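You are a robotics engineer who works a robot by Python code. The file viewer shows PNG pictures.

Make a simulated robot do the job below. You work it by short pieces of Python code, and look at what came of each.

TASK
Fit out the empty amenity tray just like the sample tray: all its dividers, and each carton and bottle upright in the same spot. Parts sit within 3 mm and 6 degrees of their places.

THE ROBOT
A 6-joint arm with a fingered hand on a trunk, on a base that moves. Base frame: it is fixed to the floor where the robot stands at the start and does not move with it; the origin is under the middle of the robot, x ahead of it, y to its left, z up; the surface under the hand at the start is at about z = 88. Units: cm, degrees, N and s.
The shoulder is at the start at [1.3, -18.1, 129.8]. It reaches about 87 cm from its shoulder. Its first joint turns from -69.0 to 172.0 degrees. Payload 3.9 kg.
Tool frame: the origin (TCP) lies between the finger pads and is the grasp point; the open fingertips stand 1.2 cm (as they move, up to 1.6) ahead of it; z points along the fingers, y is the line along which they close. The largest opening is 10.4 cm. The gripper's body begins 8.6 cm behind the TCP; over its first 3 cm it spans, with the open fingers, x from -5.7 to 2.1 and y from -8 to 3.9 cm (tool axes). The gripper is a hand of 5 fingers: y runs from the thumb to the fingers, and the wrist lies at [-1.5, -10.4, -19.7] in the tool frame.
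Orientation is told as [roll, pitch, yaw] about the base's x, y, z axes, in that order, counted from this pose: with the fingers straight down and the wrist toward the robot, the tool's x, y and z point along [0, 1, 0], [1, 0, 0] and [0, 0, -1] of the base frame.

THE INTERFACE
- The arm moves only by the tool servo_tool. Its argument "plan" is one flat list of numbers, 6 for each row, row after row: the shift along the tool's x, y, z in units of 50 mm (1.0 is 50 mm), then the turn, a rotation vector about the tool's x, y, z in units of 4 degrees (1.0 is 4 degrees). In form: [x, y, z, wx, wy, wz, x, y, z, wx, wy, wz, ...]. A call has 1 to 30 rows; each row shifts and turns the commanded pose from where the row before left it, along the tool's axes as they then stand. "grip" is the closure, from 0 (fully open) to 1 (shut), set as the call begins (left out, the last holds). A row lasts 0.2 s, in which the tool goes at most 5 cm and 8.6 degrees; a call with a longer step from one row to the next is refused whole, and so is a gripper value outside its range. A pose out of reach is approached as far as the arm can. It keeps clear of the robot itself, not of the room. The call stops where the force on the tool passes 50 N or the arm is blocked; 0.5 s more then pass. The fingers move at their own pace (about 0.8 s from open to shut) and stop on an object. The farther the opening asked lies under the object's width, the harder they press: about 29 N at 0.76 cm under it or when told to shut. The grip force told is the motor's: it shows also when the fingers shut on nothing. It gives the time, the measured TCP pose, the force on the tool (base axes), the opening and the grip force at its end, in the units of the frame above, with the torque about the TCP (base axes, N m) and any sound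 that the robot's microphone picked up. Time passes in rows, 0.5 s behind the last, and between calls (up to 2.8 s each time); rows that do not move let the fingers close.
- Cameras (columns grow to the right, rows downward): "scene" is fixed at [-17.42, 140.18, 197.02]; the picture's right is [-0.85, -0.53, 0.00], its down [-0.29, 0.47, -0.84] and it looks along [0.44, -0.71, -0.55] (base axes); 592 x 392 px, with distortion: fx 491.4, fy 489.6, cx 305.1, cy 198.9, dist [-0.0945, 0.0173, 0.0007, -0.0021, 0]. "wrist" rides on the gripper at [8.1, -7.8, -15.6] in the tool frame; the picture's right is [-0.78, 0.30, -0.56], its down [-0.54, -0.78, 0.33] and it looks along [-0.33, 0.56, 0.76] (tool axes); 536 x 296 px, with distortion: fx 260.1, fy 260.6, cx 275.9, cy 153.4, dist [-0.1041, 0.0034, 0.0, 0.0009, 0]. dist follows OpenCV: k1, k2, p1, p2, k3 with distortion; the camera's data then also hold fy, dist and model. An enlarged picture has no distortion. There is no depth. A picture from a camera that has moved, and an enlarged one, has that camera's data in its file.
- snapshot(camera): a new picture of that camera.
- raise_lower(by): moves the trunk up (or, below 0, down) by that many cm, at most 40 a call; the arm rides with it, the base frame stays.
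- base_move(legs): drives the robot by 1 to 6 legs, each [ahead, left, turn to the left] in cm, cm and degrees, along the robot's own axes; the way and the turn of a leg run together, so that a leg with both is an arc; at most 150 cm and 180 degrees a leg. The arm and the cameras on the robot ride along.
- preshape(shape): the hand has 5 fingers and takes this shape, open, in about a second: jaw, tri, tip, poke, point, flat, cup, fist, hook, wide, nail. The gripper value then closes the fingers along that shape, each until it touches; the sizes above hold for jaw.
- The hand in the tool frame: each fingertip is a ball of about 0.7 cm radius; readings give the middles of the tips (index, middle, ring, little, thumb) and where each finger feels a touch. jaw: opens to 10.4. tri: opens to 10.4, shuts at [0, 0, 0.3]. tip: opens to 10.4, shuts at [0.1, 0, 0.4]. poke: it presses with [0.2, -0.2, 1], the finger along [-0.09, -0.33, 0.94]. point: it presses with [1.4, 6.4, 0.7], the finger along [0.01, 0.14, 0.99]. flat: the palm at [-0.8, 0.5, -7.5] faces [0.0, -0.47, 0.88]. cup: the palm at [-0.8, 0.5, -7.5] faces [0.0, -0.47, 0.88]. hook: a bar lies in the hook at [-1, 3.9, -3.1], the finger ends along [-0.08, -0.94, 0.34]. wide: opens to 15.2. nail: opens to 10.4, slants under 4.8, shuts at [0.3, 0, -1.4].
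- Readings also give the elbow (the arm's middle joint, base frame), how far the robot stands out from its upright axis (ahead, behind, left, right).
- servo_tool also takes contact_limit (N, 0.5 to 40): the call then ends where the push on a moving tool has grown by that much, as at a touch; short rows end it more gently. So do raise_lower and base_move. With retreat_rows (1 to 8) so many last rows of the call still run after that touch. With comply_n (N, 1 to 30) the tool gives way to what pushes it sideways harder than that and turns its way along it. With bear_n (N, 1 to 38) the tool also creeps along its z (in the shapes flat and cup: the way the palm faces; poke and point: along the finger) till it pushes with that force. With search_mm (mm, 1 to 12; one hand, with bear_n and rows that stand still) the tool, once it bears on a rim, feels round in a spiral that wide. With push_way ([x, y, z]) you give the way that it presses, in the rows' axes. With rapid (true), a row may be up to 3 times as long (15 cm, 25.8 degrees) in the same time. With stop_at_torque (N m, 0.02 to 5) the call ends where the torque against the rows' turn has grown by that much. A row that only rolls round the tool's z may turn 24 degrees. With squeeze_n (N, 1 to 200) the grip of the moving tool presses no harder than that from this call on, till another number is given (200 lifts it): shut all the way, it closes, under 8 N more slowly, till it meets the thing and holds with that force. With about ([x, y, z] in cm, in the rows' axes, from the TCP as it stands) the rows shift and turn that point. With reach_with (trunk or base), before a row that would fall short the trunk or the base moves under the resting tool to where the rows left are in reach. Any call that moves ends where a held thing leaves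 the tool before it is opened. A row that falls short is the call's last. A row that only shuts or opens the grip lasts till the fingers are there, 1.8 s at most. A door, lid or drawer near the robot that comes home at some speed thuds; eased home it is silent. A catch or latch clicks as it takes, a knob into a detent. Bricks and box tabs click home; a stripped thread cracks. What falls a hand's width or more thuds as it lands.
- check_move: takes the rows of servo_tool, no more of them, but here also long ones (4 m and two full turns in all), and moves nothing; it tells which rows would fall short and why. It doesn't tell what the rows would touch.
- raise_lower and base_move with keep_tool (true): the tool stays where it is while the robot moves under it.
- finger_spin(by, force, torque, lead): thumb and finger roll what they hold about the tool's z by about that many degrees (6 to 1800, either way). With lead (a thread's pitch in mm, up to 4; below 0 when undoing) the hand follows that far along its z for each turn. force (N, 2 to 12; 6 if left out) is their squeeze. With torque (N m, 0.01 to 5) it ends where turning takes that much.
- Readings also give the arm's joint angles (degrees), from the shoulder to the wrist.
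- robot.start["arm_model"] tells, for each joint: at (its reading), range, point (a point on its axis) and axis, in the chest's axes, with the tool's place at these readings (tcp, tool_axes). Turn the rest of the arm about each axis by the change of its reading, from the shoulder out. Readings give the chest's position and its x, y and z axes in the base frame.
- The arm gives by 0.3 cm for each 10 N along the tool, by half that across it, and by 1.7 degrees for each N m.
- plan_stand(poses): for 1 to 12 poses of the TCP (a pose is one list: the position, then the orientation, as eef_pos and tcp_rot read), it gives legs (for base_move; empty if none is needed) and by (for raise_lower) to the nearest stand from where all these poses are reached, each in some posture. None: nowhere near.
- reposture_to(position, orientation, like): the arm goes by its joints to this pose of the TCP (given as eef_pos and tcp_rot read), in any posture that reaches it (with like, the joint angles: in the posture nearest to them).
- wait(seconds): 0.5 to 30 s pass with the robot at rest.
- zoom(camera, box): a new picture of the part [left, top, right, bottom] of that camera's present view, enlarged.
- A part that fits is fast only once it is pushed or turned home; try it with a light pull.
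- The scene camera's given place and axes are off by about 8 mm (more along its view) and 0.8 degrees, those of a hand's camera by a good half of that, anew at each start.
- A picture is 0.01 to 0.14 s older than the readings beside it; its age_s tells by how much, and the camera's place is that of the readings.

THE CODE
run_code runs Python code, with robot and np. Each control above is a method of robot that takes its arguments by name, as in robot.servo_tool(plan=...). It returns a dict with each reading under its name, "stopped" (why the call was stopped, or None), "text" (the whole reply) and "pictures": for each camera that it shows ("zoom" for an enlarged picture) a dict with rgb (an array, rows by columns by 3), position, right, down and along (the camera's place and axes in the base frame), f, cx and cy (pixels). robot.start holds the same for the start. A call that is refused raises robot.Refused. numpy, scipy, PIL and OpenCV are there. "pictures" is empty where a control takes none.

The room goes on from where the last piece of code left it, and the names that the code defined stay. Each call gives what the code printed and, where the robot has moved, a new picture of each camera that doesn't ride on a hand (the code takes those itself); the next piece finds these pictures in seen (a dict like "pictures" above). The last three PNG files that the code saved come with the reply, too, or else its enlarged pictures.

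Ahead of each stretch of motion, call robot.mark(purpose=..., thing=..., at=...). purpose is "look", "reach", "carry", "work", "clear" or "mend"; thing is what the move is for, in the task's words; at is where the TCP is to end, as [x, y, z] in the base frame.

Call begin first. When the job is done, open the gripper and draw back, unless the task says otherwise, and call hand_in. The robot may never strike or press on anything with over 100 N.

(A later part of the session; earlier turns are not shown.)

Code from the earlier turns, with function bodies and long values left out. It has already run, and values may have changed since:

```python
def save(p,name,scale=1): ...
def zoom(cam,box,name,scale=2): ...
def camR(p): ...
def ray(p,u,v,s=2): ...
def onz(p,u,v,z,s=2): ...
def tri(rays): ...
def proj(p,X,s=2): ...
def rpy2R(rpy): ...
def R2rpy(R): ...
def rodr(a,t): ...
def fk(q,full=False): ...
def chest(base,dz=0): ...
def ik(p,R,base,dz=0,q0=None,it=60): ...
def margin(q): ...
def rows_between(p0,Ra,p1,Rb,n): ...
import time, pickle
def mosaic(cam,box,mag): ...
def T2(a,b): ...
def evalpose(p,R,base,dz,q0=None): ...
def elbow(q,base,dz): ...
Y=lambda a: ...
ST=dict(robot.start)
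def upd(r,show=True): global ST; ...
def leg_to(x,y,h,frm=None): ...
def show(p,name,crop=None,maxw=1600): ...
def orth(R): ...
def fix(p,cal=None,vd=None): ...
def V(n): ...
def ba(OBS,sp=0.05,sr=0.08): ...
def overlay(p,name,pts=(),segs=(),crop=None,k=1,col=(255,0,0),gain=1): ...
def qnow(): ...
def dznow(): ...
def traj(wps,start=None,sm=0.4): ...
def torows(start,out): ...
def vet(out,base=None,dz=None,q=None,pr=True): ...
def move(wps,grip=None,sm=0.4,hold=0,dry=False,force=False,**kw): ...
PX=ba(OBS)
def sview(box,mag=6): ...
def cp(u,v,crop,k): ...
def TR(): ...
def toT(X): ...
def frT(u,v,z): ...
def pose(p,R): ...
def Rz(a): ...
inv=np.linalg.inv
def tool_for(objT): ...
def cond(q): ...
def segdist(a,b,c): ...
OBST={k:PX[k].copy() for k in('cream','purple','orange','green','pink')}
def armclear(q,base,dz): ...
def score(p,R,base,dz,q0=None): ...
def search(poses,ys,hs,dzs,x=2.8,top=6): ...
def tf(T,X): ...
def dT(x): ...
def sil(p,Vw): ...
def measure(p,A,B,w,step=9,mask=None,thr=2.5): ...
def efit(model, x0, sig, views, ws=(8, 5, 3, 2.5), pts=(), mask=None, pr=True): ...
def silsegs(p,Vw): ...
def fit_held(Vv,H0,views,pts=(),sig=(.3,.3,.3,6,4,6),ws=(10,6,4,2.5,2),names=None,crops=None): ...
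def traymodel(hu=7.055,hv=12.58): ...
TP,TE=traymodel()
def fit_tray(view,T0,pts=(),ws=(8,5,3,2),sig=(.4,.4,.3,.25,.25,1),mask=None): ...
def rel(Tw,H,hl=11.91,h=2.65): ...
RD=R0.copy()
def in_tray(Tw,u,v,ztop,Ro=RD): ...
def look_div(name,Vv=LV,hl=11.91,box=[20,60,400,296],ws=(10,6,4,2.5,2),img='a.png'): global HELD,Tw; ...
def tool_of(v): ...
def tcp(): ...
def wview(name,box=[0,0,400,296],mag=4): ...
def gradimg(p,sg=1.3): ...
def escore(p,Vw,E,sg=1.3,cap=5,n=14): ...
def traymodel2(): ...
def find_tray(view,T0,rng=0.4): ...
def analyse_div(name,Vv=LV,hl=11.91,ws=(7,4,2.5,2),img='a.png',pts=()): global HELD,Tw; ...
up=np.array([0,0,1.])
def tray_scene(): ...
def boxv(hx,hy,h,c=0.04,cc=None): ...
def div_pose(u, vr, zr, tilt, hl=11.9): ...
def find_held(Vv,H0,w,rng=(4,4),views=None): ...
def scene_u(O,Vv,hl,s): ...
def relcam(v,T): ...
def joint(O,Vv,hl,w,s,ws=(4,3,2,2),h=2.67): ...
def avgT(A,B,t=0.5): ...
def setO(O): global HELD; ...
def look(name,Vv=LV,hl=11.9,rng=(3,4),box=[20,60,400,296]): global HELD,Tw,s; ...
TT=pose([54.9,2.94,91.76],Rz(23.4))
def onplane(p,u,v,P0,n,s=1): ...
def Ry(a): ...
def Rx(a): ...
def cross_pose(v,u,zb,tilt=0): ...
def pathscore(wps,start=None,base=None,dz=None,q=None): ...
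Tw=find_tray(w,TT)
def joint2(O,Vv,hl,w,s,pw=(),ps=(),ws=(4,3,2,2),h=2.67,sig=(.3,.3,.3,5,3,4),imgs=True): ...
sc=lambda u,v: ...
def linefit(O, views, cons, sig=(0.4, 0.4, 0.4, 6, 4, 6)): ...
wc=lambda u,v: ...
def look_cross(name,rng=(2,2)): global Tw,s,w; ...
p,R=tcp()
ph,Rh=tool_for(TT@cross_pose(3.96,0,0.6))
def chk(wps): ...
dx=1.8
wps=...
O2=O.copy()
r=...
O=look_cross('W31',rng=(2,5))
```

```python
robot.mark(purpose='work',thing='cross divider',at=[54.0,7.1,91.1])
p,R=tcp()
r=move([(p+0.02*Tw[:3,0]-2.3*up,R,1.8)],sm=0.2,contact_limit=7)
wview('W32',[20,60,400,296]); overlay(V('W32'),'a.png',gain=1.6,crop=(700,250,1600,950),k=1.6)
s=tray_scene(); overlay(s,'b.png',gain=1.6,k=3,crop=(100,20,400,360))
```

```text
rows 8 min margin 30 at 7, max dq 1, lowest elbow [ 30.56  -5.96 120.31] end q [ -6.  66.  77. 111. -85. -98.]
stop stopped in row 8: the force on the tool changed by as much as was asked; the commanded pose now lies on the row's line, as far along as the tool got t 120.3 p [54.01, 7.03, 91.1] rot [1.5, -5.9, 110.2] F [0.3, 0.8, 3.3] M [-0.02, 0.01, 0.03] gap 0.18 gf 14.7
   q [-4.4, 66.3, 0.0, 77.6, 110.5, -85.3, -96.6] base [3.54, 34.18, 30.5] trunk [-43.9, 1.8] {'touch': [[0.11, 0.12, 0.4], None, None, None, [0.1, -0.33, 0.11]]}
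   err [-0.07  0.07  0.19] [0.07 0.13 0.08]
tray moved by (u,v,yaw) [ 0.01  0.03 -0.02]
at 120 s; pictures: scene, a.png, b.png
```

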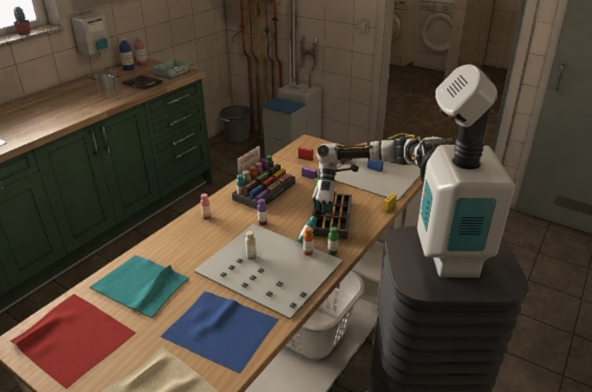

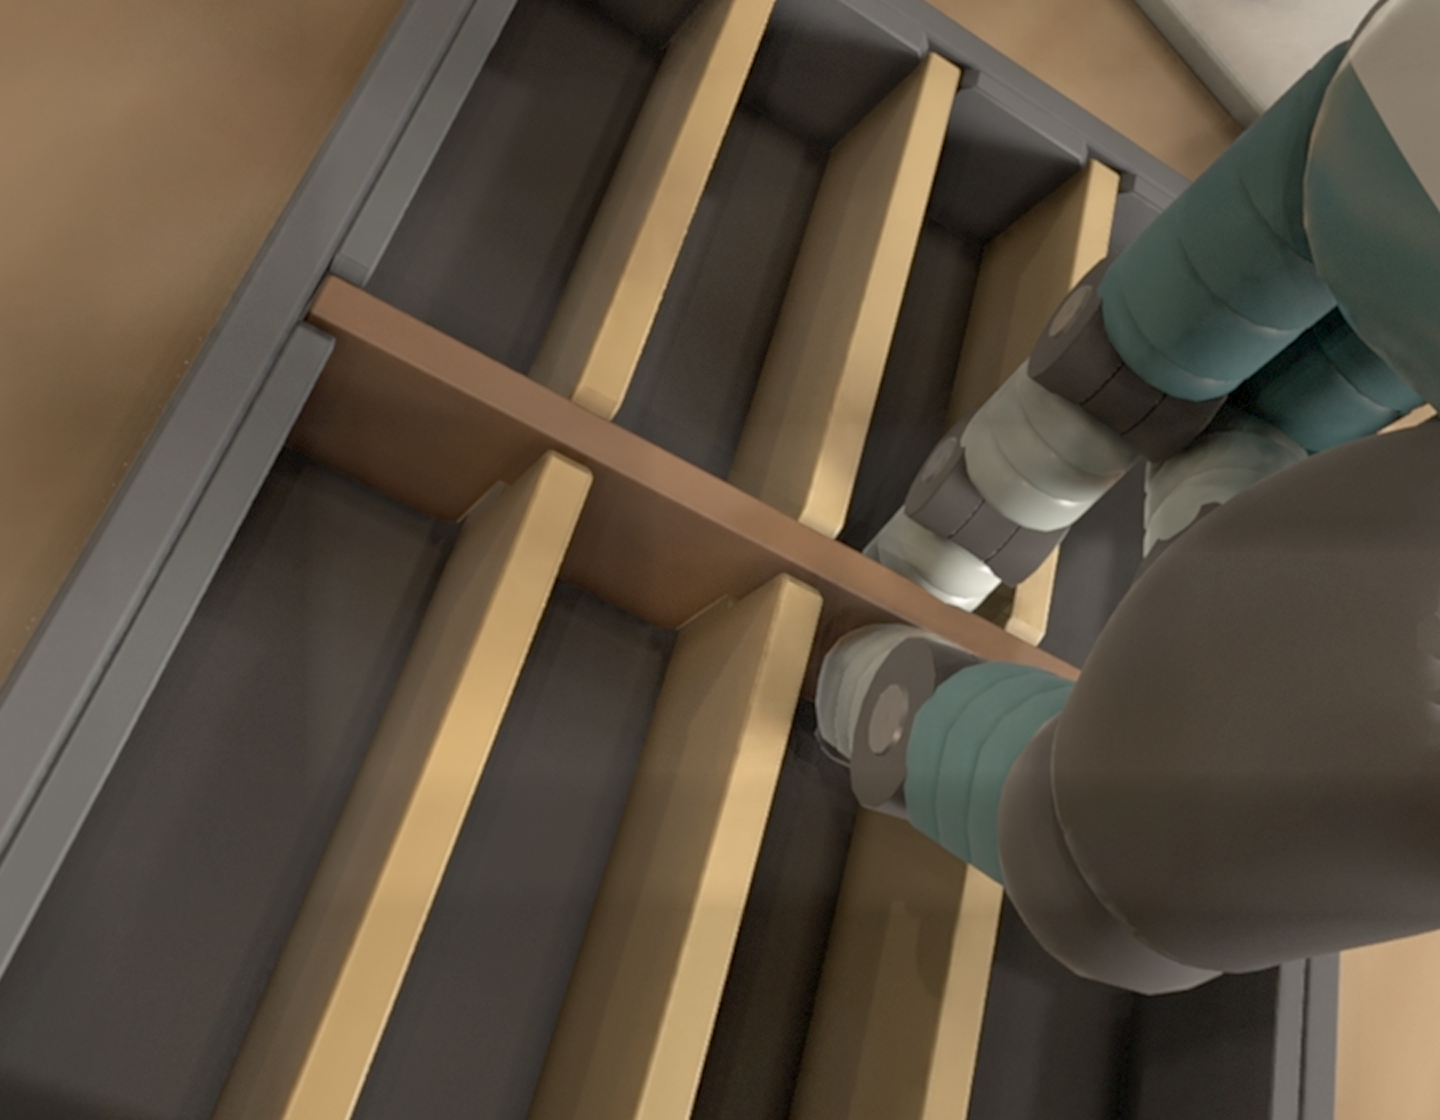

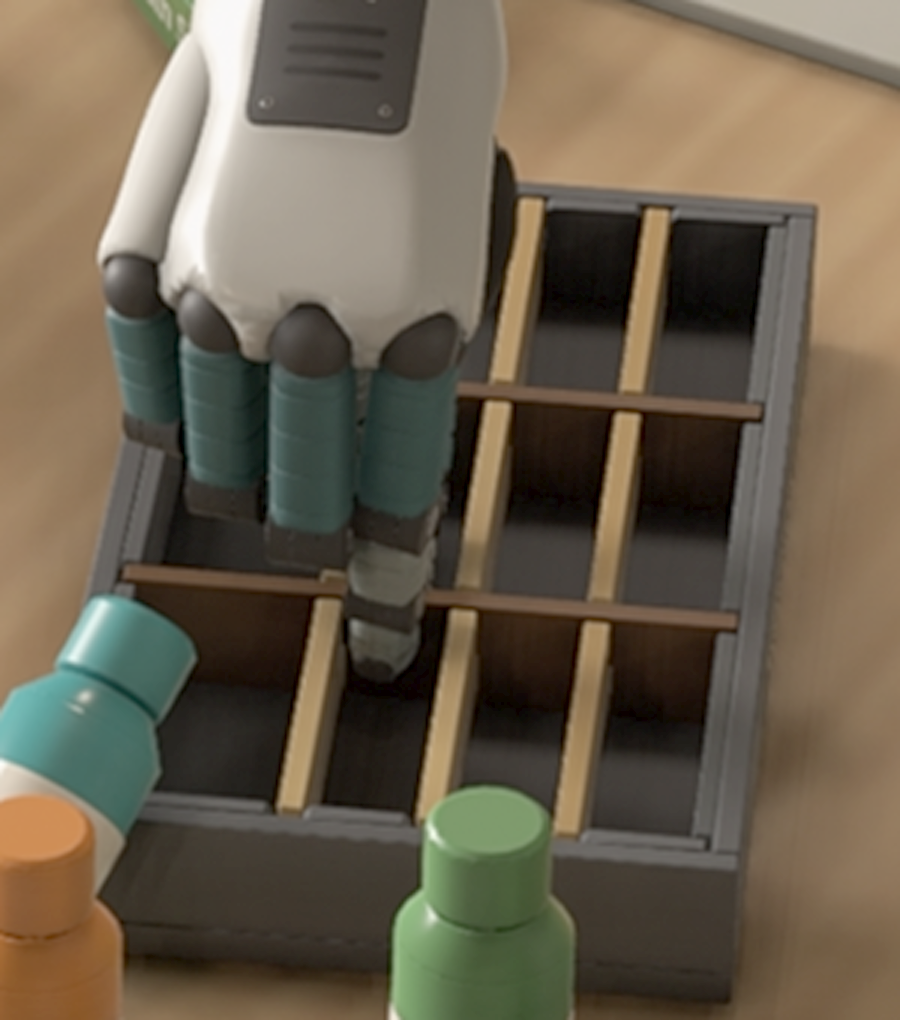

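```python
S0f=V('S0');S2f=V('S2');W0f=V('W0')
ZT=88.12;ZM=88.85
def carton_init(view,fl,fr,bl,br,z):
    # top corners as seen from the label's front: front-left, front-right, back-left, back-right
    P_=[onz(view,*q,z,1) for q in(fl,fr,bl,br)]; c=np.mean(P_,0); x=(P_[0]+P_[2]-P_[1]-P_[3]); return pose(c,Y(np.degrees(np.arctan2(x[1],x[0]))-90))
CI={'Lavender':((803,279),(720,257),(790,289),(708,267),4.25,ZT),
'Sewing Kit':((780,152),(697,136),(772,160),(688,146),5.5,ZT),
'Cotton Pads':((1262,415),(1203,462),(1285,423),(1224,472),5.5,ZT),
'Shoe Mitt':((951,162),(1017,135),(936,156),(1000,129),6.8,ZM),
'Rose':((1095,110),(1022,136),(1109,117),(1036,143),4.25,ZM),
'Oatmeal':((1172,193),(1164,152),(1146,193),(1138,152),4.25,ZM),
'Shower Cap':((1203,214),(1120,194),(1191,227),(1107,205),5.5,ZM),
'Sleep Mask':((1346,156),(1258,139),(1339,167),(1249,150),6.8,ZM)}
CART={}
for k,(a,b,c,d,h,z0) in CI.items():
    T0=carton_init(S2f,a,b,c,d,z0+h); two=k in('Lavender','Sewing Kit','Cotton Pads')
    vs=[S0f,W0f] if two else [S2f if k in('Rose','Sleep Mask') else S0f]
    mod=lambda x:(tf(T0@dT(np.r_[x[0],x[1],-(x[5]-h)+x[6],0,0,x[2]]),boxv(x[3],x[4],x[5],0.03)),None)
    x=efit(mod,[0,0,0,3.5,0.95,h,0],[.5,.5,6,.2 if two else .05,.1 if two else .03,.3,.15 if two else .02],vs,ws=(8,5,3,2))
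    T=T0@dT(np.r_[x[0],x[1],-(x[5]-h)+x[6],0,0,x[2]]); CART[k]=dict(T=T,h=x[5]); print(k,T[:3,3],R2rpy(T[:3,:3])[2].round(1),x[3:].round(2))
overlay(S2f,'a.png',segs=sum([silsegs(S2f,tf(c['T'],boxv(3.5,.95,c['h']))) for c in CART.values()],[]),crop=(660,80,1380,560),k=2,gain=1.3)
overlay(W0f,'b.png',segs=sum([silsegs(W0f,tf(c['T'],boxv(3.5,.95,c['h']))) for c in CART.values()],[]),crop=(600,400,2000,1500),k=1,gain=1.3)
```

```text
fit [(24, 0.17, 0.96), (26, 0.08, 1.0)] []
Lavender [ 78.35 -19.33  92.25] 91.2 [ 3.62  0.7   4.03 -0.11]
fit [(27, 0.07, 0.96), (27, 0.04, 0.89)] []
Sewing Kit [ 88.83 -33.36  93.25] 98.5 [ 3.48  0.97  5.05 -0.08]
fit [(28, 0.56, 0.89), (77, 0.08, 1.0)] []
Cotton Pads [ 38.27 -14.95  93.61] 173.7 [ 3.47  1.    5.29 -0.2 ]
fit [(28, 0.07, 0.93)] []
Shoe Mitt [ 71.2 -40.   95.2] -16.5 [ 3.5   0.96  6.35 -0.  ]
fit [(24, 0.11, 1.0)] []
Rose [ 69.43 -51.55  92.95] 153.6 [ 3.73  0.97  4.1  -0.  ]
fit [(11, 0.18, 0.91)] []
Oatmeal [ 59.65 -47.66  93.11] 29.9 [ 3.5   0.96  4.26 -0.  ]
fit [(26, 0.05, 1.0)] []
Shower Cap [ 56.29 -40.01  93.9 ] 87.2 [ 3.49  0.95  5.05 -0.  ]
fit [(32, 0.14, 1.0)] []
Sleep Mask [ 49.75 -51.28  95.36] 94.7 [3.48 0.95 6.51 0.  ]
at 120 s; pictures: a.png, b.png
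```

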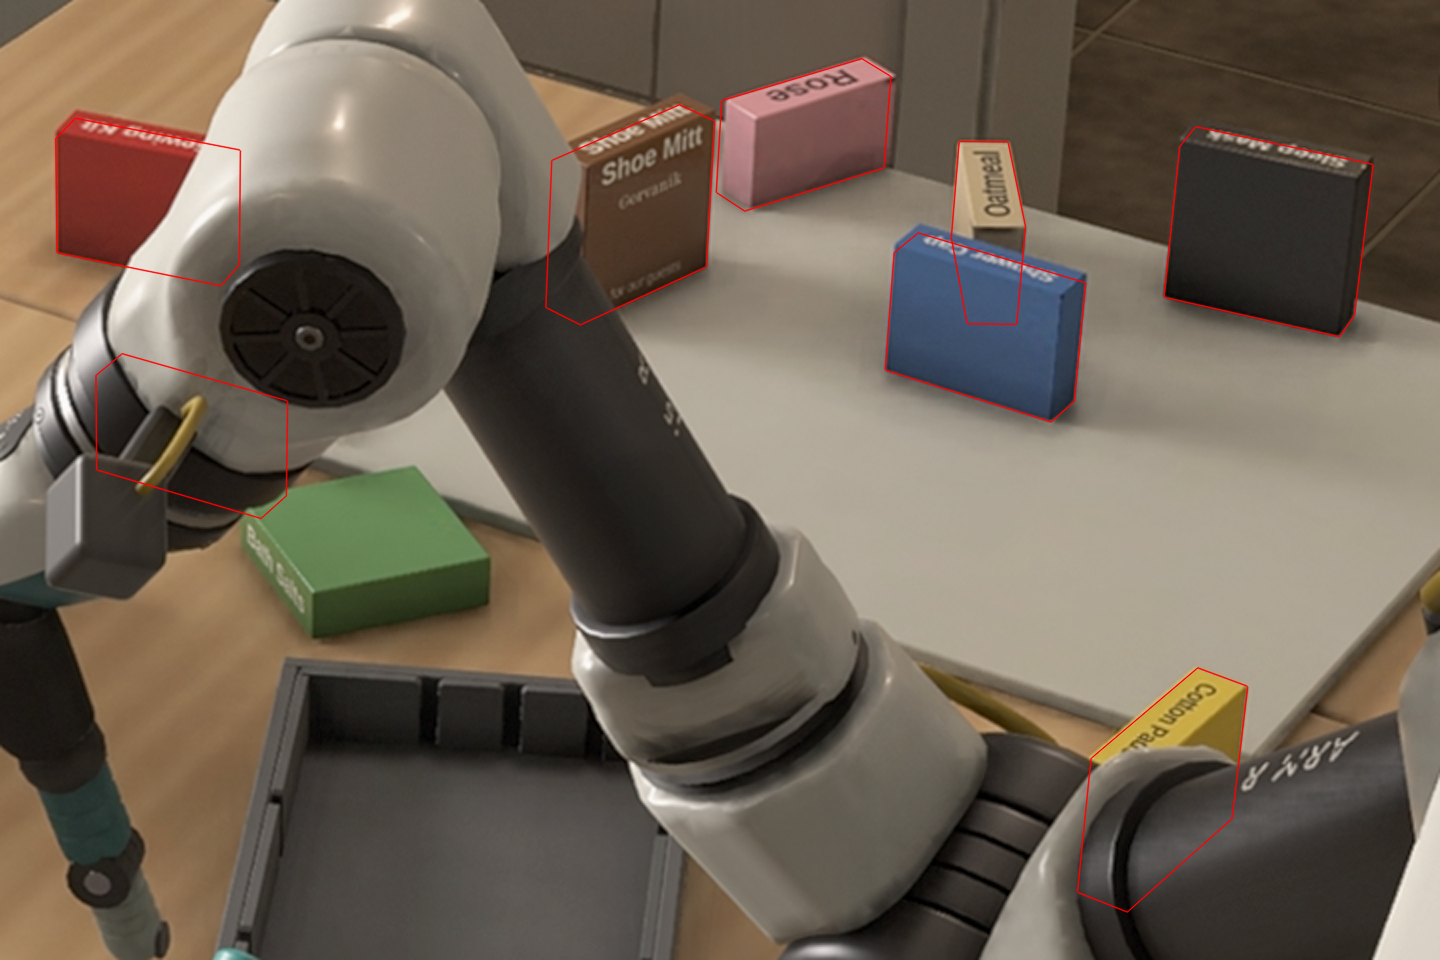

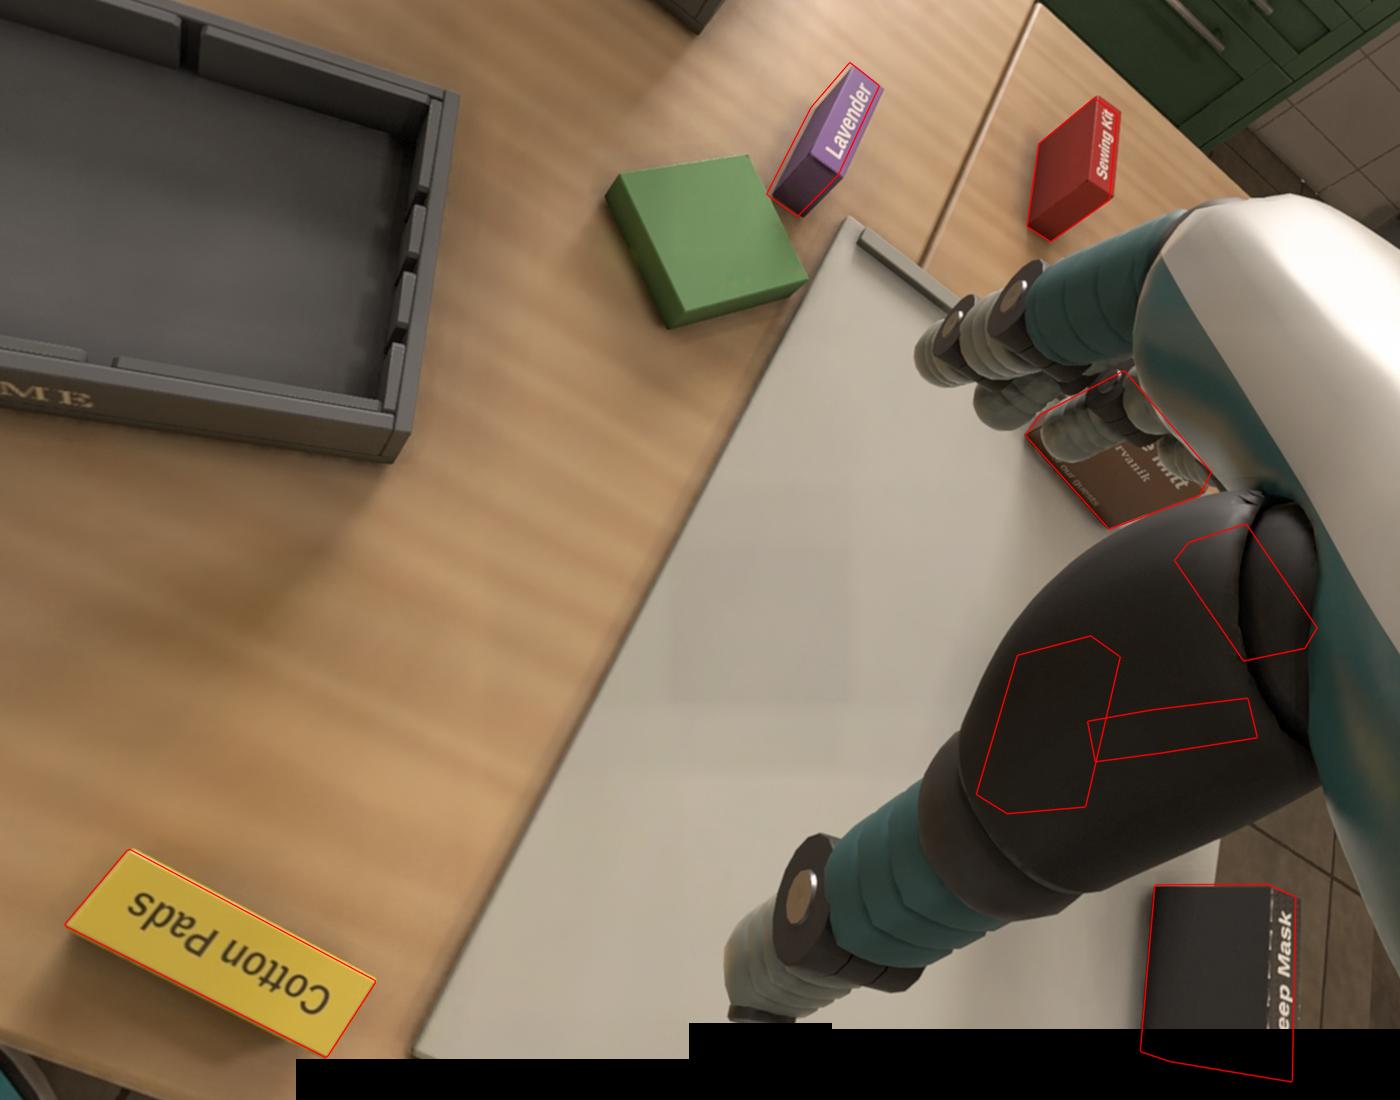

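```python
c=(PX['sFR']+PX['sBL'])/2; d=PX['sBL']-PX['sFR']; ya=np.degrees(np.arctan2(d[1],d[0])-np.arctan2(25.16,14.11))
TS=pose([c[0],c[1],91.88],Rz(ya)); print(c,ya)
overlay(S0f,'a.png',segs=[(tf(TS,TP[i]),tf(TS,TP[j]),(0,255,0)) for i,j in TE[:2]+TE[9:11]],crop=(270,160,700,520),k=3.2,gain=1.5)
caps=dict(teal=((339,311),(1708,411)),cream=((376,286),(1754,464)),orange=((414,262),(1806,521)),pink=((449,240),(1851,569)),purple=((484,215),None),green=((517,195),None))
for k,(a,b) in caps.items():
    print(k,tf(inv(TS),onz(S0f,*a,99.6,1)), (tf(inv(TS),tri([ray(S0f,*a,1),ray(V('W1'),*b,1)])[0]) if b else ''))
overlay(V('W1'),'b.png',segs=[(tf(TS,TP[i]),tf(TS,TP[j]),(0,255,0)) for i,j in TE[:2]+TE[9:11]],crop=(1440,340,2020,720),k=2.4,gain=1.5)
```

```text
[87.92  0.91 91.91] -2.0252471195343396
teal [4.25 9.81 7.72] [4.31 9.75 7.74]
cream [4.33 5.86 7.72] [4.14 6.07 7.83]
orange [4.28 1.87 7.72] [4.3  1.84 7.68]
pink [ 4.22 -1.9   7.72] [ 4.14 -1.81  7.78]
purple [ 4.43 -6.12  7.72] 
green [ 4.3  -9.77  7.72]
at 120 s; pictures: a.png, b.png
```

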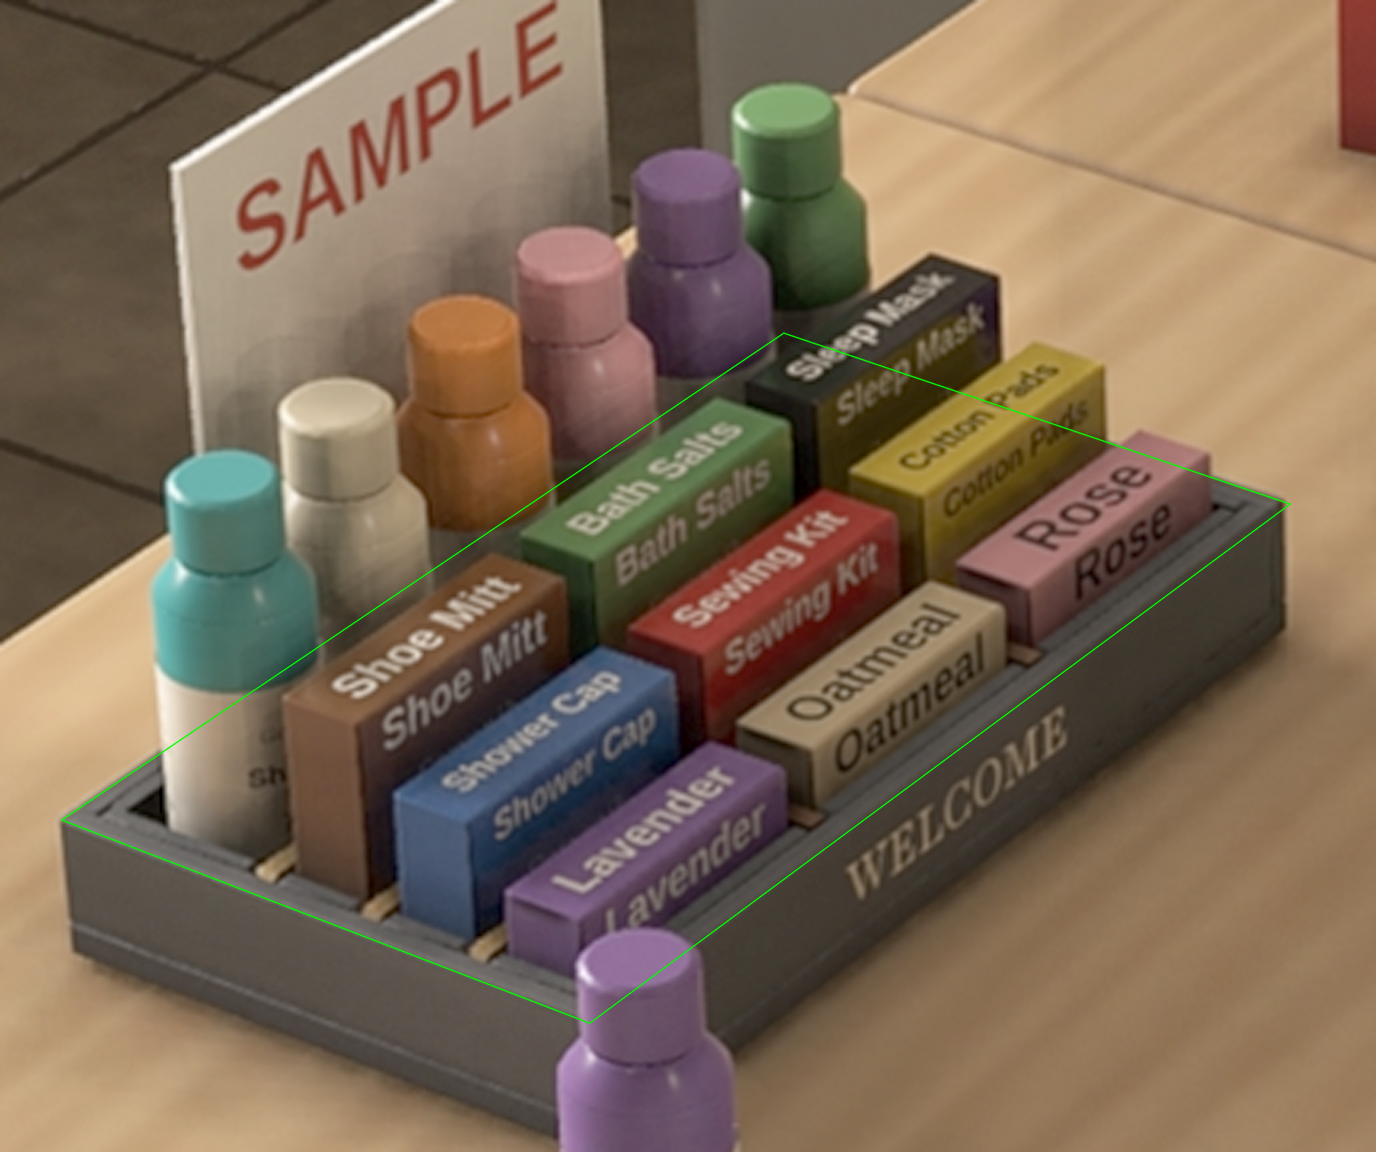

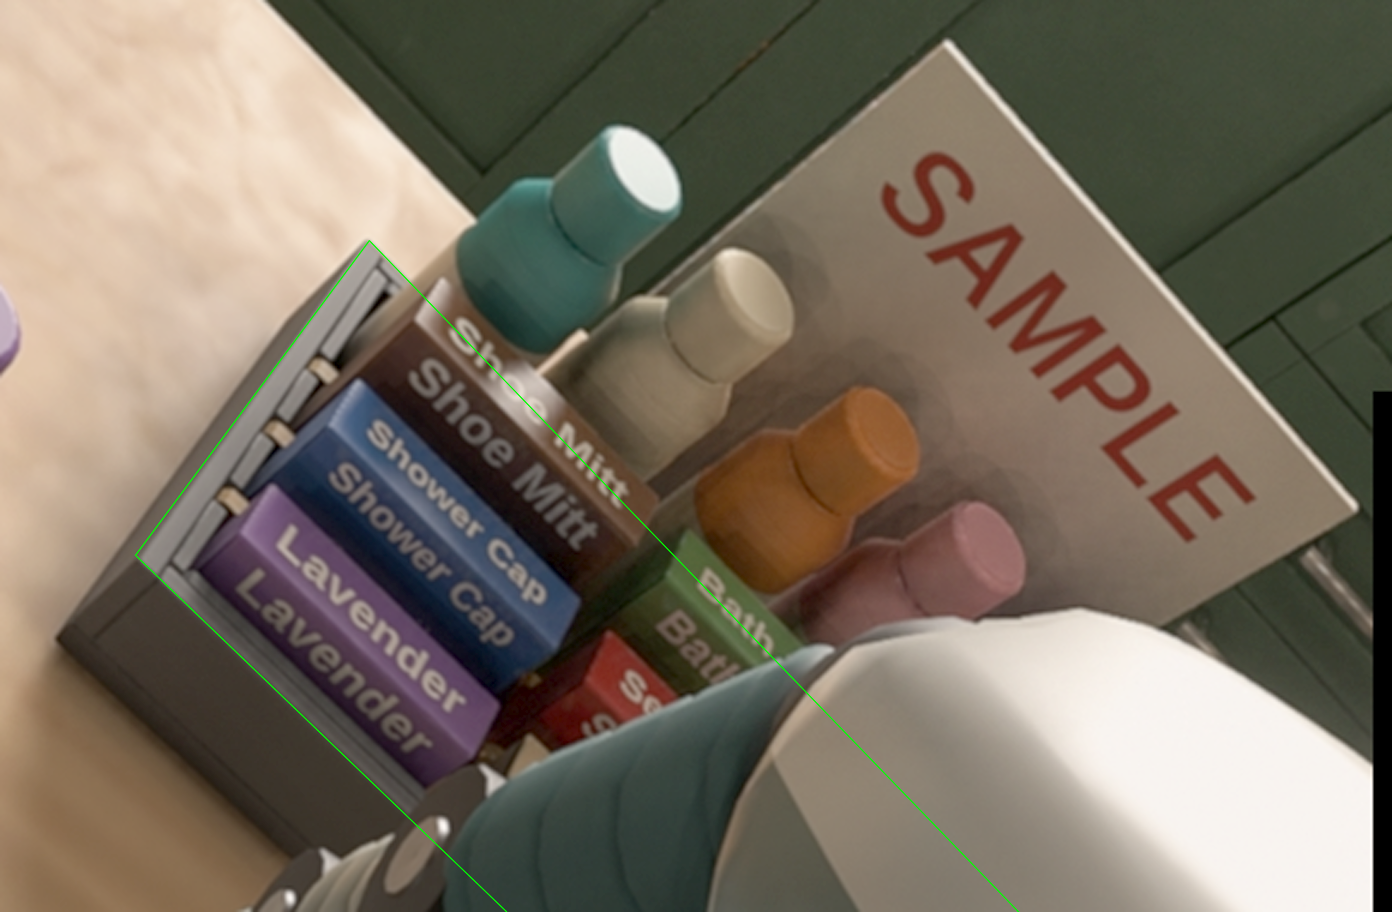

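```python
HH={1:4.1,2:5.45,3:6.8}
CELL={'Lavender':(1,1),'Oatmeal':(1,0),'Rose':(1,-1),'Shower Cap':(2,1),'Sewing Kit':(2,0),'Cotton Pads':(2,-1),'Shoe Mitt':(3,1),'Bath Salts':(3,0),'Sleep Mask':(3,-1)}
UROW={1:-4.96,2:-2.14,3:0.66}
for k,c in CART.items():
    c['h']=HH[CELL[k][0]]; z0=ZT if k in('Lavender','Sewing Kit','Cotton Pads') else ZM; c['T'][2,3]=z0+c['h']
def cell_pose(k,dz=0,du=0,dv=0):
    r_,c_=CELL[k]; return pose([UROW[r_]+du,7.92*c_+dv,-2.68+HH[r_]+dz],RD)
def score2(p,R,base,dz,q0=None):
    if q0 is None:
        rel_=((R2rpy(R)[2]-base[2])+180)%360-180; q0=np.array([20,25,85,25,-80,-0.8*rel_])
    q,e=ik(p,R,base,dz,q0,30); q[[3,5]]=(q[[3,5]]+180)%360-180
    if e>0.1 or q[2]<12 or q[4]>0: return -9,q
    m=margin(q)
    if m<0: return m/10-0.01,q
    el=elbow(q,base,dz); rr=np.hypot(el[0]-base[0],el[1]-base[1])
    return min(m/10,cond(q)/4,armclear(q,base,dz)/3,(rr-17)/4),q
GY=np.arange(-75,66,7.);GH=np.arange(-50,111,10.);GZ=(4,-3)
def smap(poses):
    M=np.full((len(GY),len(GH),len(GZ)),-9.)
    for i,y in enumerate(GY):
        for j,h in enumerate(GH):
            sh=np.array([3.2,y])+rodr([0,0,1],np.radians(h))[:2,:2]@[1.2,-18]
            p0,R0_=poses[0]
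            if np.linalg.norm((p0+R0_@[-1.5,-10.4,-19.7])[:2]-sh)>66: continue
            for l,dz in enumerate(GZ):
                q=None;m=9
                for p_,R_ in poses:
                    s_,q=score2(p_,R_,[3.2,y,h],dz,q); m=min(m,s_)
                    if m<0: break
                M[i,j,l]=m
    return M
def best(M,n=3):
    idx=np.dstack(np.unravel_index(np.argsort(-M.ravel())[:n],M.shape))[0]
    return [(round(float(M[tuple(i)]),2),int(GY[i[0]]),int(GH[i[1]]),GZ[i[2]]) for i in idx]
t=time.time(); MAPS={}
for k in CART:
    for fl in(0,180):
        T=CART[k]['T']; Rp=Rz(fl)@T[:3,:3]; pk=T[:3,3]-[0,0,.4]; G=TT@cell_pose(k); Rg=Rz(fl)@G[:3,:3]; pg=G[:3,3]-[0,0,.4]
        if fl==180 and k not in('Rose','Cotton Pads'): continue
        MAPS[k,fl]=(smap([(pk,Rp),(pk+[0,0,5],Rp)]),smap([(pg,Rg),(pg+[0,0,6],Rg)]))
        print(k,fl,'pick',best(MAPS[k,fl][0],2),'place',best(MAPS[k,fl][1],2),'both',best(np.minimum(*MAPS[k,fl])))
print(time.time()-t)
```

```text
Lavender 0 pick [(0.88, -26, 60, -3), (0.77, -40, 70, -3)] place [(2.39, 51, -20, 4), (2.38, 44, -10, 4)] both [(0.77, -40, 70, -3), (0.71, -33, 70, -3), (0.63, -26, 70, 4)]
Sewing Kit 0 pick [(-9.0, -75, -50, 4), (-9.0, -75, -50, -3)] place [(2.56, 44, -10, 4), (2.44, 37, -10, 4)] both [(-9.0, -75, -50, 4), (-9.0, -75, -50, -3), (-9.0, -75, -40, 4)]
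Cotton Pads 0 pick [(1.76, -54, 90, 4), (1.49, -54, 90, -3)] place [(2.64, 30, -10, 4), (2.59, 23, 0, 4)] both [(1.76, -54, 90, 4), (1.49, -61, 100, 4), (1.18, -68, 110, 4)]
Cotton Pads 180 pick [(2.99, 37, -30, 4), (2.54, 44, -30, -3)] place [(0.69, -40, 100, 4), (0.52, -47, 110, 4)] both [(-0.11, -12, 70, 4), (-0.18, -26, 80, 4), (-0.35, -47, 110, 4)]
Shoe Mitt 0 pick [(2.64, -19, 10, 4), (2.53, -12, 20, 4)] place [(2.64, -40, 80, 4), (2.58, 51, -10, 4)] both [(0.3, -33, 50, 4), (0.3, 16, 20, -3), (0.28, 9, 30, 4)]
Rose 0 pick [(0.7, -54, 70, 4), (0.65, -61, 70, -3)] place [(2.72, 30, -10, 4), (2.5, 30, -20, 4)] both [(0.7, -54, 70, 4), (0.65, -61, 70, -3), (0.61, -61, 70, 4)]
Rose 180 pick [(2.47, -19, 10, 4), (2.41, -19, 20, 4)] place [(0.76, -33, 90, 4), (0.61, -26, 80, -3)] both [(-0.76, -5, 0, -3), (-0.79, -5, 10, 4), (-0.84, -19, 30, 4)]
Oatmeal 0 pick [(2.57, -19, -10, 4), (2.57, -19, 0, 4)] place [(2.63, 37, -10, 4), (2.55, 44, -10, 4)] both [(0.45, 9, 20, -3), (-0.14, 2, 10, 4), (-0.23, -5, 20, 4)]
Shower Cap 0 pick [(2.55, -75, 50, 4), (2.01, -26, 20, 4)] place [(2.53, 51, -10, 4), (2.36, -47, 90, 4)] both [(0.17, 9, 30, -3), (-0.61, 2, 20, 4), (-0.73, -40, 40, -3)]
Sleep Mask 0 pick [(1.82, -40, 20, 4), (1.57, -40, 20, -3)] place [(2.65, 30, -10, 4), (2.62, 30, 0, 4)] both [(0.52, -5, 20, 4), (0.33, 2, 20, -3), (0.1, -5, 10, 4)]
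75.62089920043945
at 120 s; pictures: none, as the robot has not moved
```

```python
def showmap(M,ys=None,l=0):
    print('     '+' '.join(f'{int(h):4d}' for h in GH))
    for i,y in enumerate(GY):
        if (M[i,:,l]>0.2).any(): print(f'{int(y):4d} '+' '.join(f'{m:4.1f}' if m>0 else '   .' for m in M[i,:,l]))
tt=(PX['gB']-PX['gC']+PX['gA']-PX['gD']); tt[2]=0; tt/=np.linalg.norm(tt)
Rb=np.stack([np.cross([0,0,1],-tt),[0,0,1],-tt],1); cb=np.mean([PX['g'+k] for k in 'ABCD'],0); cb[2]=ZT+0.98
BS=pose(cb+tt*3.4,Rb); print(BS)
def end_grasp(al,be,dep=1.3):
    # tool pose in the carton's frame
    R_=np.stack([[0,-1,0],[1,0,0],[0,0,1]],1).astype(float)
    R_=Ry(be)@Rx(al)@R_; return pose(np.array([0,0,dep])-R_@[0,0,0.3],R_)
GZ=(5.5,-3)
for al in(36,44):
    for be in(-12,0,12):
        G=end_grasp(al,be); A=BS@G; B=TT@cell_pose('Bath Salts')@G
        M1=smap([(A[:3,3],A[:3,:3]),(A[:3,3]+[0,0,4],A[:3,:3])]); M2=smap([(B[:3,3],B[:3,:3]),(B[:3,3]+[0,0,4],B[:3,:3])]); MAPS['BS',al,be]=(M1,M2)
        print(al,be,'cam',tf(A,[8.1,-7.8,-15.6]),'pick',best(M1,2),'place',best(M2,2),'both',best(np.minimum(M1,M2),1))
GZ=(4,-8)
for ph_ in(-20,-30):
    T=CART['Sewing Kit']['T']; Rp=T[:3,:3]@Ry(ph_); pk=T[:3,3]-[0,0,.5]; G=TT@cell_pose('Sewing Kit'); Rg=G[:3,:3]@Ry(ph_); pg=G[:3,3]-[0,0,.5]
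    M1=smap([(pk,Rp),(pk+[0,0,4],Rp)]);M2=smap([(pg,Rg),(pg+[0,0,5],Rg)]); MAPS['SK',ph_]=(M1,M2); print('sew',ph_,best(M1),best(M2,2),best(np.minimum(M1,M2),2))
```

```text
[[  0.79   0.    -0.62  71.76]
 [ -0.62   0.    -0.79 -14.37]
 [  0.     1.    -0.    89.1 ]
 [  0.     0.     0.     1.  ]]
36 -12 cam [79.44  1.91 91.89] pick [(-0.03, -5, 70, -3), (-0.08, -5, 80, -3)] place [(1.44, -12, 70, 5.5), (1.26, 2, 60, 5.5)] both [(-0.65, -5, 60, -3)]
36 0 cam [75.65  3.3  91.89] pick [(-0.05, -12, 100, 5.5), (-0.05, 9, 90, 5.5)] place [(1.35, -12, 70, 5.5), (1.3, -19, 70, 5.5)] both [(-0.17, -19, 80, -3)]
36 12 cam [71.66  3.86 91.89] pick [(-0.0, 9, 80, 5.5), (-0.04, -19, 90, -3)] place [(1.44, -19, 70, -3), (1.36, -5, 60, -3)] both [(-0.29, -19, 80, -3)]
44 -12 cam [79.01  1.55 94.32] pick [(0.49, 2, 80, 5.5), (0.39, -5, 80, 5.5)] place [(1.18, -5, 70, 5.5), (1.13, -19, 80, 5.5)] both [(0.21, 2, 70, 5.5)]
44 0 cam [75.31  2.86 94.32] pick [(0.51, -26, 110, 5.5), (0.47, -5, 80, 5.5)] place [(1.27, -12, 70, -3), (1.17, -5, 70, 5.5)] both [(0.39, -19, 90, 5.5)]
44 12 cam [71.42  3.36 94.32] pick [(0.52, -26, 100, 5.5), (0.45, -19, 90, 5.5)] place [(1.25, -12, 70, -3), (1.08, -5, 70, 5.5)] both [(0.45, -19, 90, 5.5)]
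sew -20 [(0.11, -40, 80, -8), (0.06, -47, 80, -8), (-9.0, 65, 30, 4)] [(2.81, 44, -10, 4), (2.78, 51, -10, 4)] [(0.06, -47, 80, -8), (-0.84, -40, 80, -8)]
sew -30 [(0.72, -40, 60, -8), (0.67, -47, 70, -8), (0.61, -54, 70, -8)] [(2.96, 51, -20, 4), (2.82, 51, -10, 4)] [(0.72, -40, 60, -8), (0.67, -47, 70, -8)]
at 120 s; pictures: none, as the robot has not moved
```

```python
G=end_grasp(44,0); A=BS@G; print(A, R2rpy(A[:3,:3]), tf(A,[-1.5,-10.4,-19.7]))
for b in([3.2,15,40],[3.2,25,30],[3.2,5,60],[3.2,-5,70],[3.2,-5,80],[3.2,30,50]):
    for dz in(5.5,-6):
        s_,q=score2(A[:3,3],A[:3,:3],b,dz); print(b,dz,round(s_,2),q.round(0),round(cond(q),1),round(armclear(q,b,dz),1),elbow(q,b,dz))
```

```text
[[  0.43   0.79  -0.44  71.09]
 [  0.55  -0.62  -0.57 -15.23]
 [ -0.72   0.    -0.69  89.31]
 [  0.     0.     0.     1.  ]] [-46.     0.   -37.96] [ 70.97   1.52 104.07]
[3.2, 15, 40] 5.5 -0.05 [ 41.  30.  15. -34. -74.  53.] 1.6 -0.1 [ 42.53   2.72 115.79]
[3.2, 15, 40] -6 -0.17 [ 30.  37.  52. -24. -97.  37.] 6.6 -0.5 [ 40.53  -3.24 102.43]
[3.2, 25, 30] 5.5 -9 [ 49.  29.   2. -43. -59.  52.] 0.1 0.7 [ 42.     8.1  118.82]
[3.2, 25, 30] -6 -0.18 [ 42.  33.  35. -32. -81.  33.] 4.6 -0.5 [ 40.36   4.64 105.43]
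[3.2, 5, 60] 5.5 0.04 [ 10.  43.  48.  -4. -96.  60.] 5.0 0.1 [ 42.61  -8.15 112.19]
[3.2, 5, 60] -6 0.1 [  -4.   60.   75.   17. -113.   63.] 3.8 0.3 [ 45.1  -15.72 107.19]
[3.2, -5, 70] 5.5 0.15 [   7.   45.   50.    3. -103.   66.] 4.7 0.4 [ 44.55 -12.55 112.58]
[3.2, -5, 70] -6 -0.3 [ -11.   65.   78.   31. -118.   76.] 2.8 1.0 [ 48.88 -20.01 109.79]
[3.2, -5, 80] 5.5 0.47 [ -21.   58.   63.   33. -101.   82.] 3.9 1.4 [ 48.26 -15.08 118.04]
[3.2, -5, 80] -6 -9 [ -41.   80.   87.   67. -106.  104.] 1.1 -2.1 [ 52.96 -14.04 117.67]
[3.2, 30, 50] 5.5 -9 [ 21.  49.  12. -11. -59.  49.] 0.3 -0.2 [ 43.88  11.44 116.44]
[3.2, 30, 50] -6 0.04 [-24.  74.  62.  32. -83.  60.] 1.7 0.1 [ 41.41  -1.82 114.16]
at 120 s; pictures: none, as the robot has not moved
```

```python
import inspect
print(CELL,UROW,HH,RD,TT)
for k in CART: print(k,CART[k].keys(),CART[k]['T'][:3,3].round(2),R2rpy(CART[k]['T'][:3,:3]))
print(PX,OBST)
print(ST['text'])
```

```text
{'Lavender': (1, 1), 'Oatmeal': (1, 0), 'Rose': (1, -1), 'Shower Cap': (2, 1), 'Sewing Kit': (2, 0), 'Cotton Pads': (2, -1), 'Shoe Mitt': (3, 1), 'Bath Salts': (3, 0), 'Sleep Mask': (3, -1)} {1: -4.96, 2: -2.14, 3: 0.66} {1: 4.1, 2: 5.45, 3: 6.8} [[ 0.  1.  0.]
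 [ 1.  0.  0.]
 [ 0.  0. -1.]] [[ 0.92 -0.4   0.   54.9 ]
 [ 0.4   0.92  0.    2.94]
 [ 0.    0.    1.   91.76]
 [ 0.    0.    0.    1.  ]]
Lavender dict_keys(['T', 'h']) [ 78.35 -19.33  92.22] [ 0.    0.   91.17]
Sewing Kit dict_keys(['T', 'h']) [ 88.83 -33.36  93.57] [ 0.    0.   98.52]
Cotton Pads dict_keys(['T', 'h']) [ 38.27 -14.95  93.57] [  0.     0.   173.72]
Shoe Mitt dict_keys(['T', 'h']) [ 71.2  -40.    95.65] [  0.     0.   -16.54]
Rose dict_keys(['T', 'h']) [ 69.43 -51.55  92.95] [  0.     0.   153.63]
Oatmeal dict_keys(['T', 'h']) [ 59.65 -47.66  92.95] [ 0.    0.   29.94]
Shower Cap dict_keys(['T', 'h']) [ 56.29 -40.01  94.3 ] [ 0.    0.   87.16]
Sleep Mask dict_keys(['T', 'h']) [ 49.75 -51.28  95.65] [ 0.    0.   94.65]
{'tBR': array([66.39, -5.78, 91.74]), 'tFR': array([ 53.42, -11.34,  91.81]), 'tFL': array([43.4 , 11.73, 92.03]), 'tFLb': array([43.42, 11.7 , 88.54]), 'mFR': array([77.62, 22.76, 88.95]), 'mNR': array([38.72, 23.75, 88.85]), 'mNL': array([39.63, 55.6 , 88.95]), 'mFL': array([78.48, 54.59, 88.87]), 'cream': array([66.27, 38.88, 99.34]), 'purple': array([75.37, 19.67, 98.57]), 'orange': array([50.74, 26.79, 99.39]), 'green': array([44.14, 21.14, 98.61]), 'pink': array([96.03, 28.04, 98.7 ]), 'sg2': array([ 94.88,  -6.18, 105.  ]), 'sBL': array([95.38, 13.16, 91.86]), 'sFR': array([ 80.47, -11.35,  91.95]), 'bl1': array([42.38, 57.34, 88.26]), 'bl2': array([69.36, 60.03, 88.33]), 'tc': array([77.81, 58.01, 88.58]), 'gA': array([ 74.47, -16.53,  90.13]), 'gB': array([ 69.01, -12.27,  90.07]), 'gC': array([ 64.9 , -17.63,  90.13]), 'gD': array([ 70.31, -21.77,  90.11]), 'y1': array([ 39.63, -11.67,  93.27]), 'y3': array([ 37.  , -18.35,  93.53]), 'cmN': array([ 37.58, -21.42,  88.8 ]), 'bl3': array([67.6 , 81.17, 88.43]), 'tc2': array([75.28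, 77.53, 88.43]), 'L3n': array([52.07, 51.87, 91.58]), 'L3f': array([75.7 , 51.27, 91.57]), 'L2n': array([51.97, 47.67, 91.62]), 'L2f': array([75.57, 47.06, 91.62]), 'L1n': array([51.86, 43.5 , 91.55]), 'L1f': array([75.45, 42.88, 91.56]), 'L3a': array([59.43, 51.63, 91.76]), 'L3b': array([60.35, 51.64, 91.59]), 'L3c': array([67.3 , 51.44, 91.82]), 'L3d': array([68.45, 51.49, 91.28]), 'L2a': array([59.38, 47.48, 91.56]), 'L2b': array([60.34, 47.49, 91.32]), 'L2c': array([67.27, 47.29, 91.57]), 'L2d': array([68.25, 47.25, 91.48]), 'C1f': array([52.07, 45.38, 91.62]), 'C2f': array([52.24, 50.85, 91.58]), 'C1n': array([39.34, 45.67, 91.65]), 'C2n': array([39.49, 51.18, 91.65]), 'be': array([64.52, 83.54, 88.36]), 'rd': array([74.56, 83.79, 88.52])} {'cream': array([66.27, 38.88, 99.34]), 'purple': array([75.37, 19.67, 98.57]), 'orange': array([50.74, 26.79, 99.39]), 'green': array([44.14, 21.14, 98.61]), 'pink': array([96.03, 28.04, 98.7 ]), 'teal': array([55.3, 15.6, 96.5]), 'sign': array([ 95.,   0., 105.])}
clock: 120.3
eef_pos: [54.01, 7.03, 91.1]
tcp_rot: [1.5, -5.9, 110.2]
contact_force: [0.3, 0.8, 3.3]
moment: [-0.02, 0.01, 0.03]
finger_gap: 0.18
grasp_force: 14.7
shape: tip
fingertips: [[0.1, 0.46, 0.47], [-0.83, -0.2, -5.85], [-2.49, -0.36, -6.64], [-3.73, -0.51, -7.07], [0.13, -0.86, 0.21]]
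touch: [[0.11, 0.12, 0.4], -, -, -, [0.1, -0.33, 0.11]]
joint angles: [-4.4, 66.3, 0.0, 77.6, 110.5, -85.3, -96.6]
elbow: [30.15, -5.86, 120.07]
joints allow a turn about the tool's z of: [30.0, -30.0]
trunk travel left (down, up): [-43.9, 1.8]
robot x, y, heading: [3.54, 34.18, 30.5]
stands out: [36.7, 29.5, 28.6, 67.3]
chest position: [0.89, 32.38, 133.6]
chest axes: [[0.8639, 0.5036, -0.001], [-0.5036, 0.8639, 0.004], [0.0029, -0.003, 1.0]]
stopped in row 8: the force on the tool changed by as much as was asked; the commanded pose now lies on the row's line, as far along as the tool got
at 120 s; pictures: none, as the robot has not moved
```

```python
s=sview([180,100,592,392],3)
from PIL import Image
Image.fromarray(s['rgb']).save('sc.png'); print(s['rgb'].shape)
```

```text
(924, 1291, 3)
at 120 s; pictures: sc.png
```

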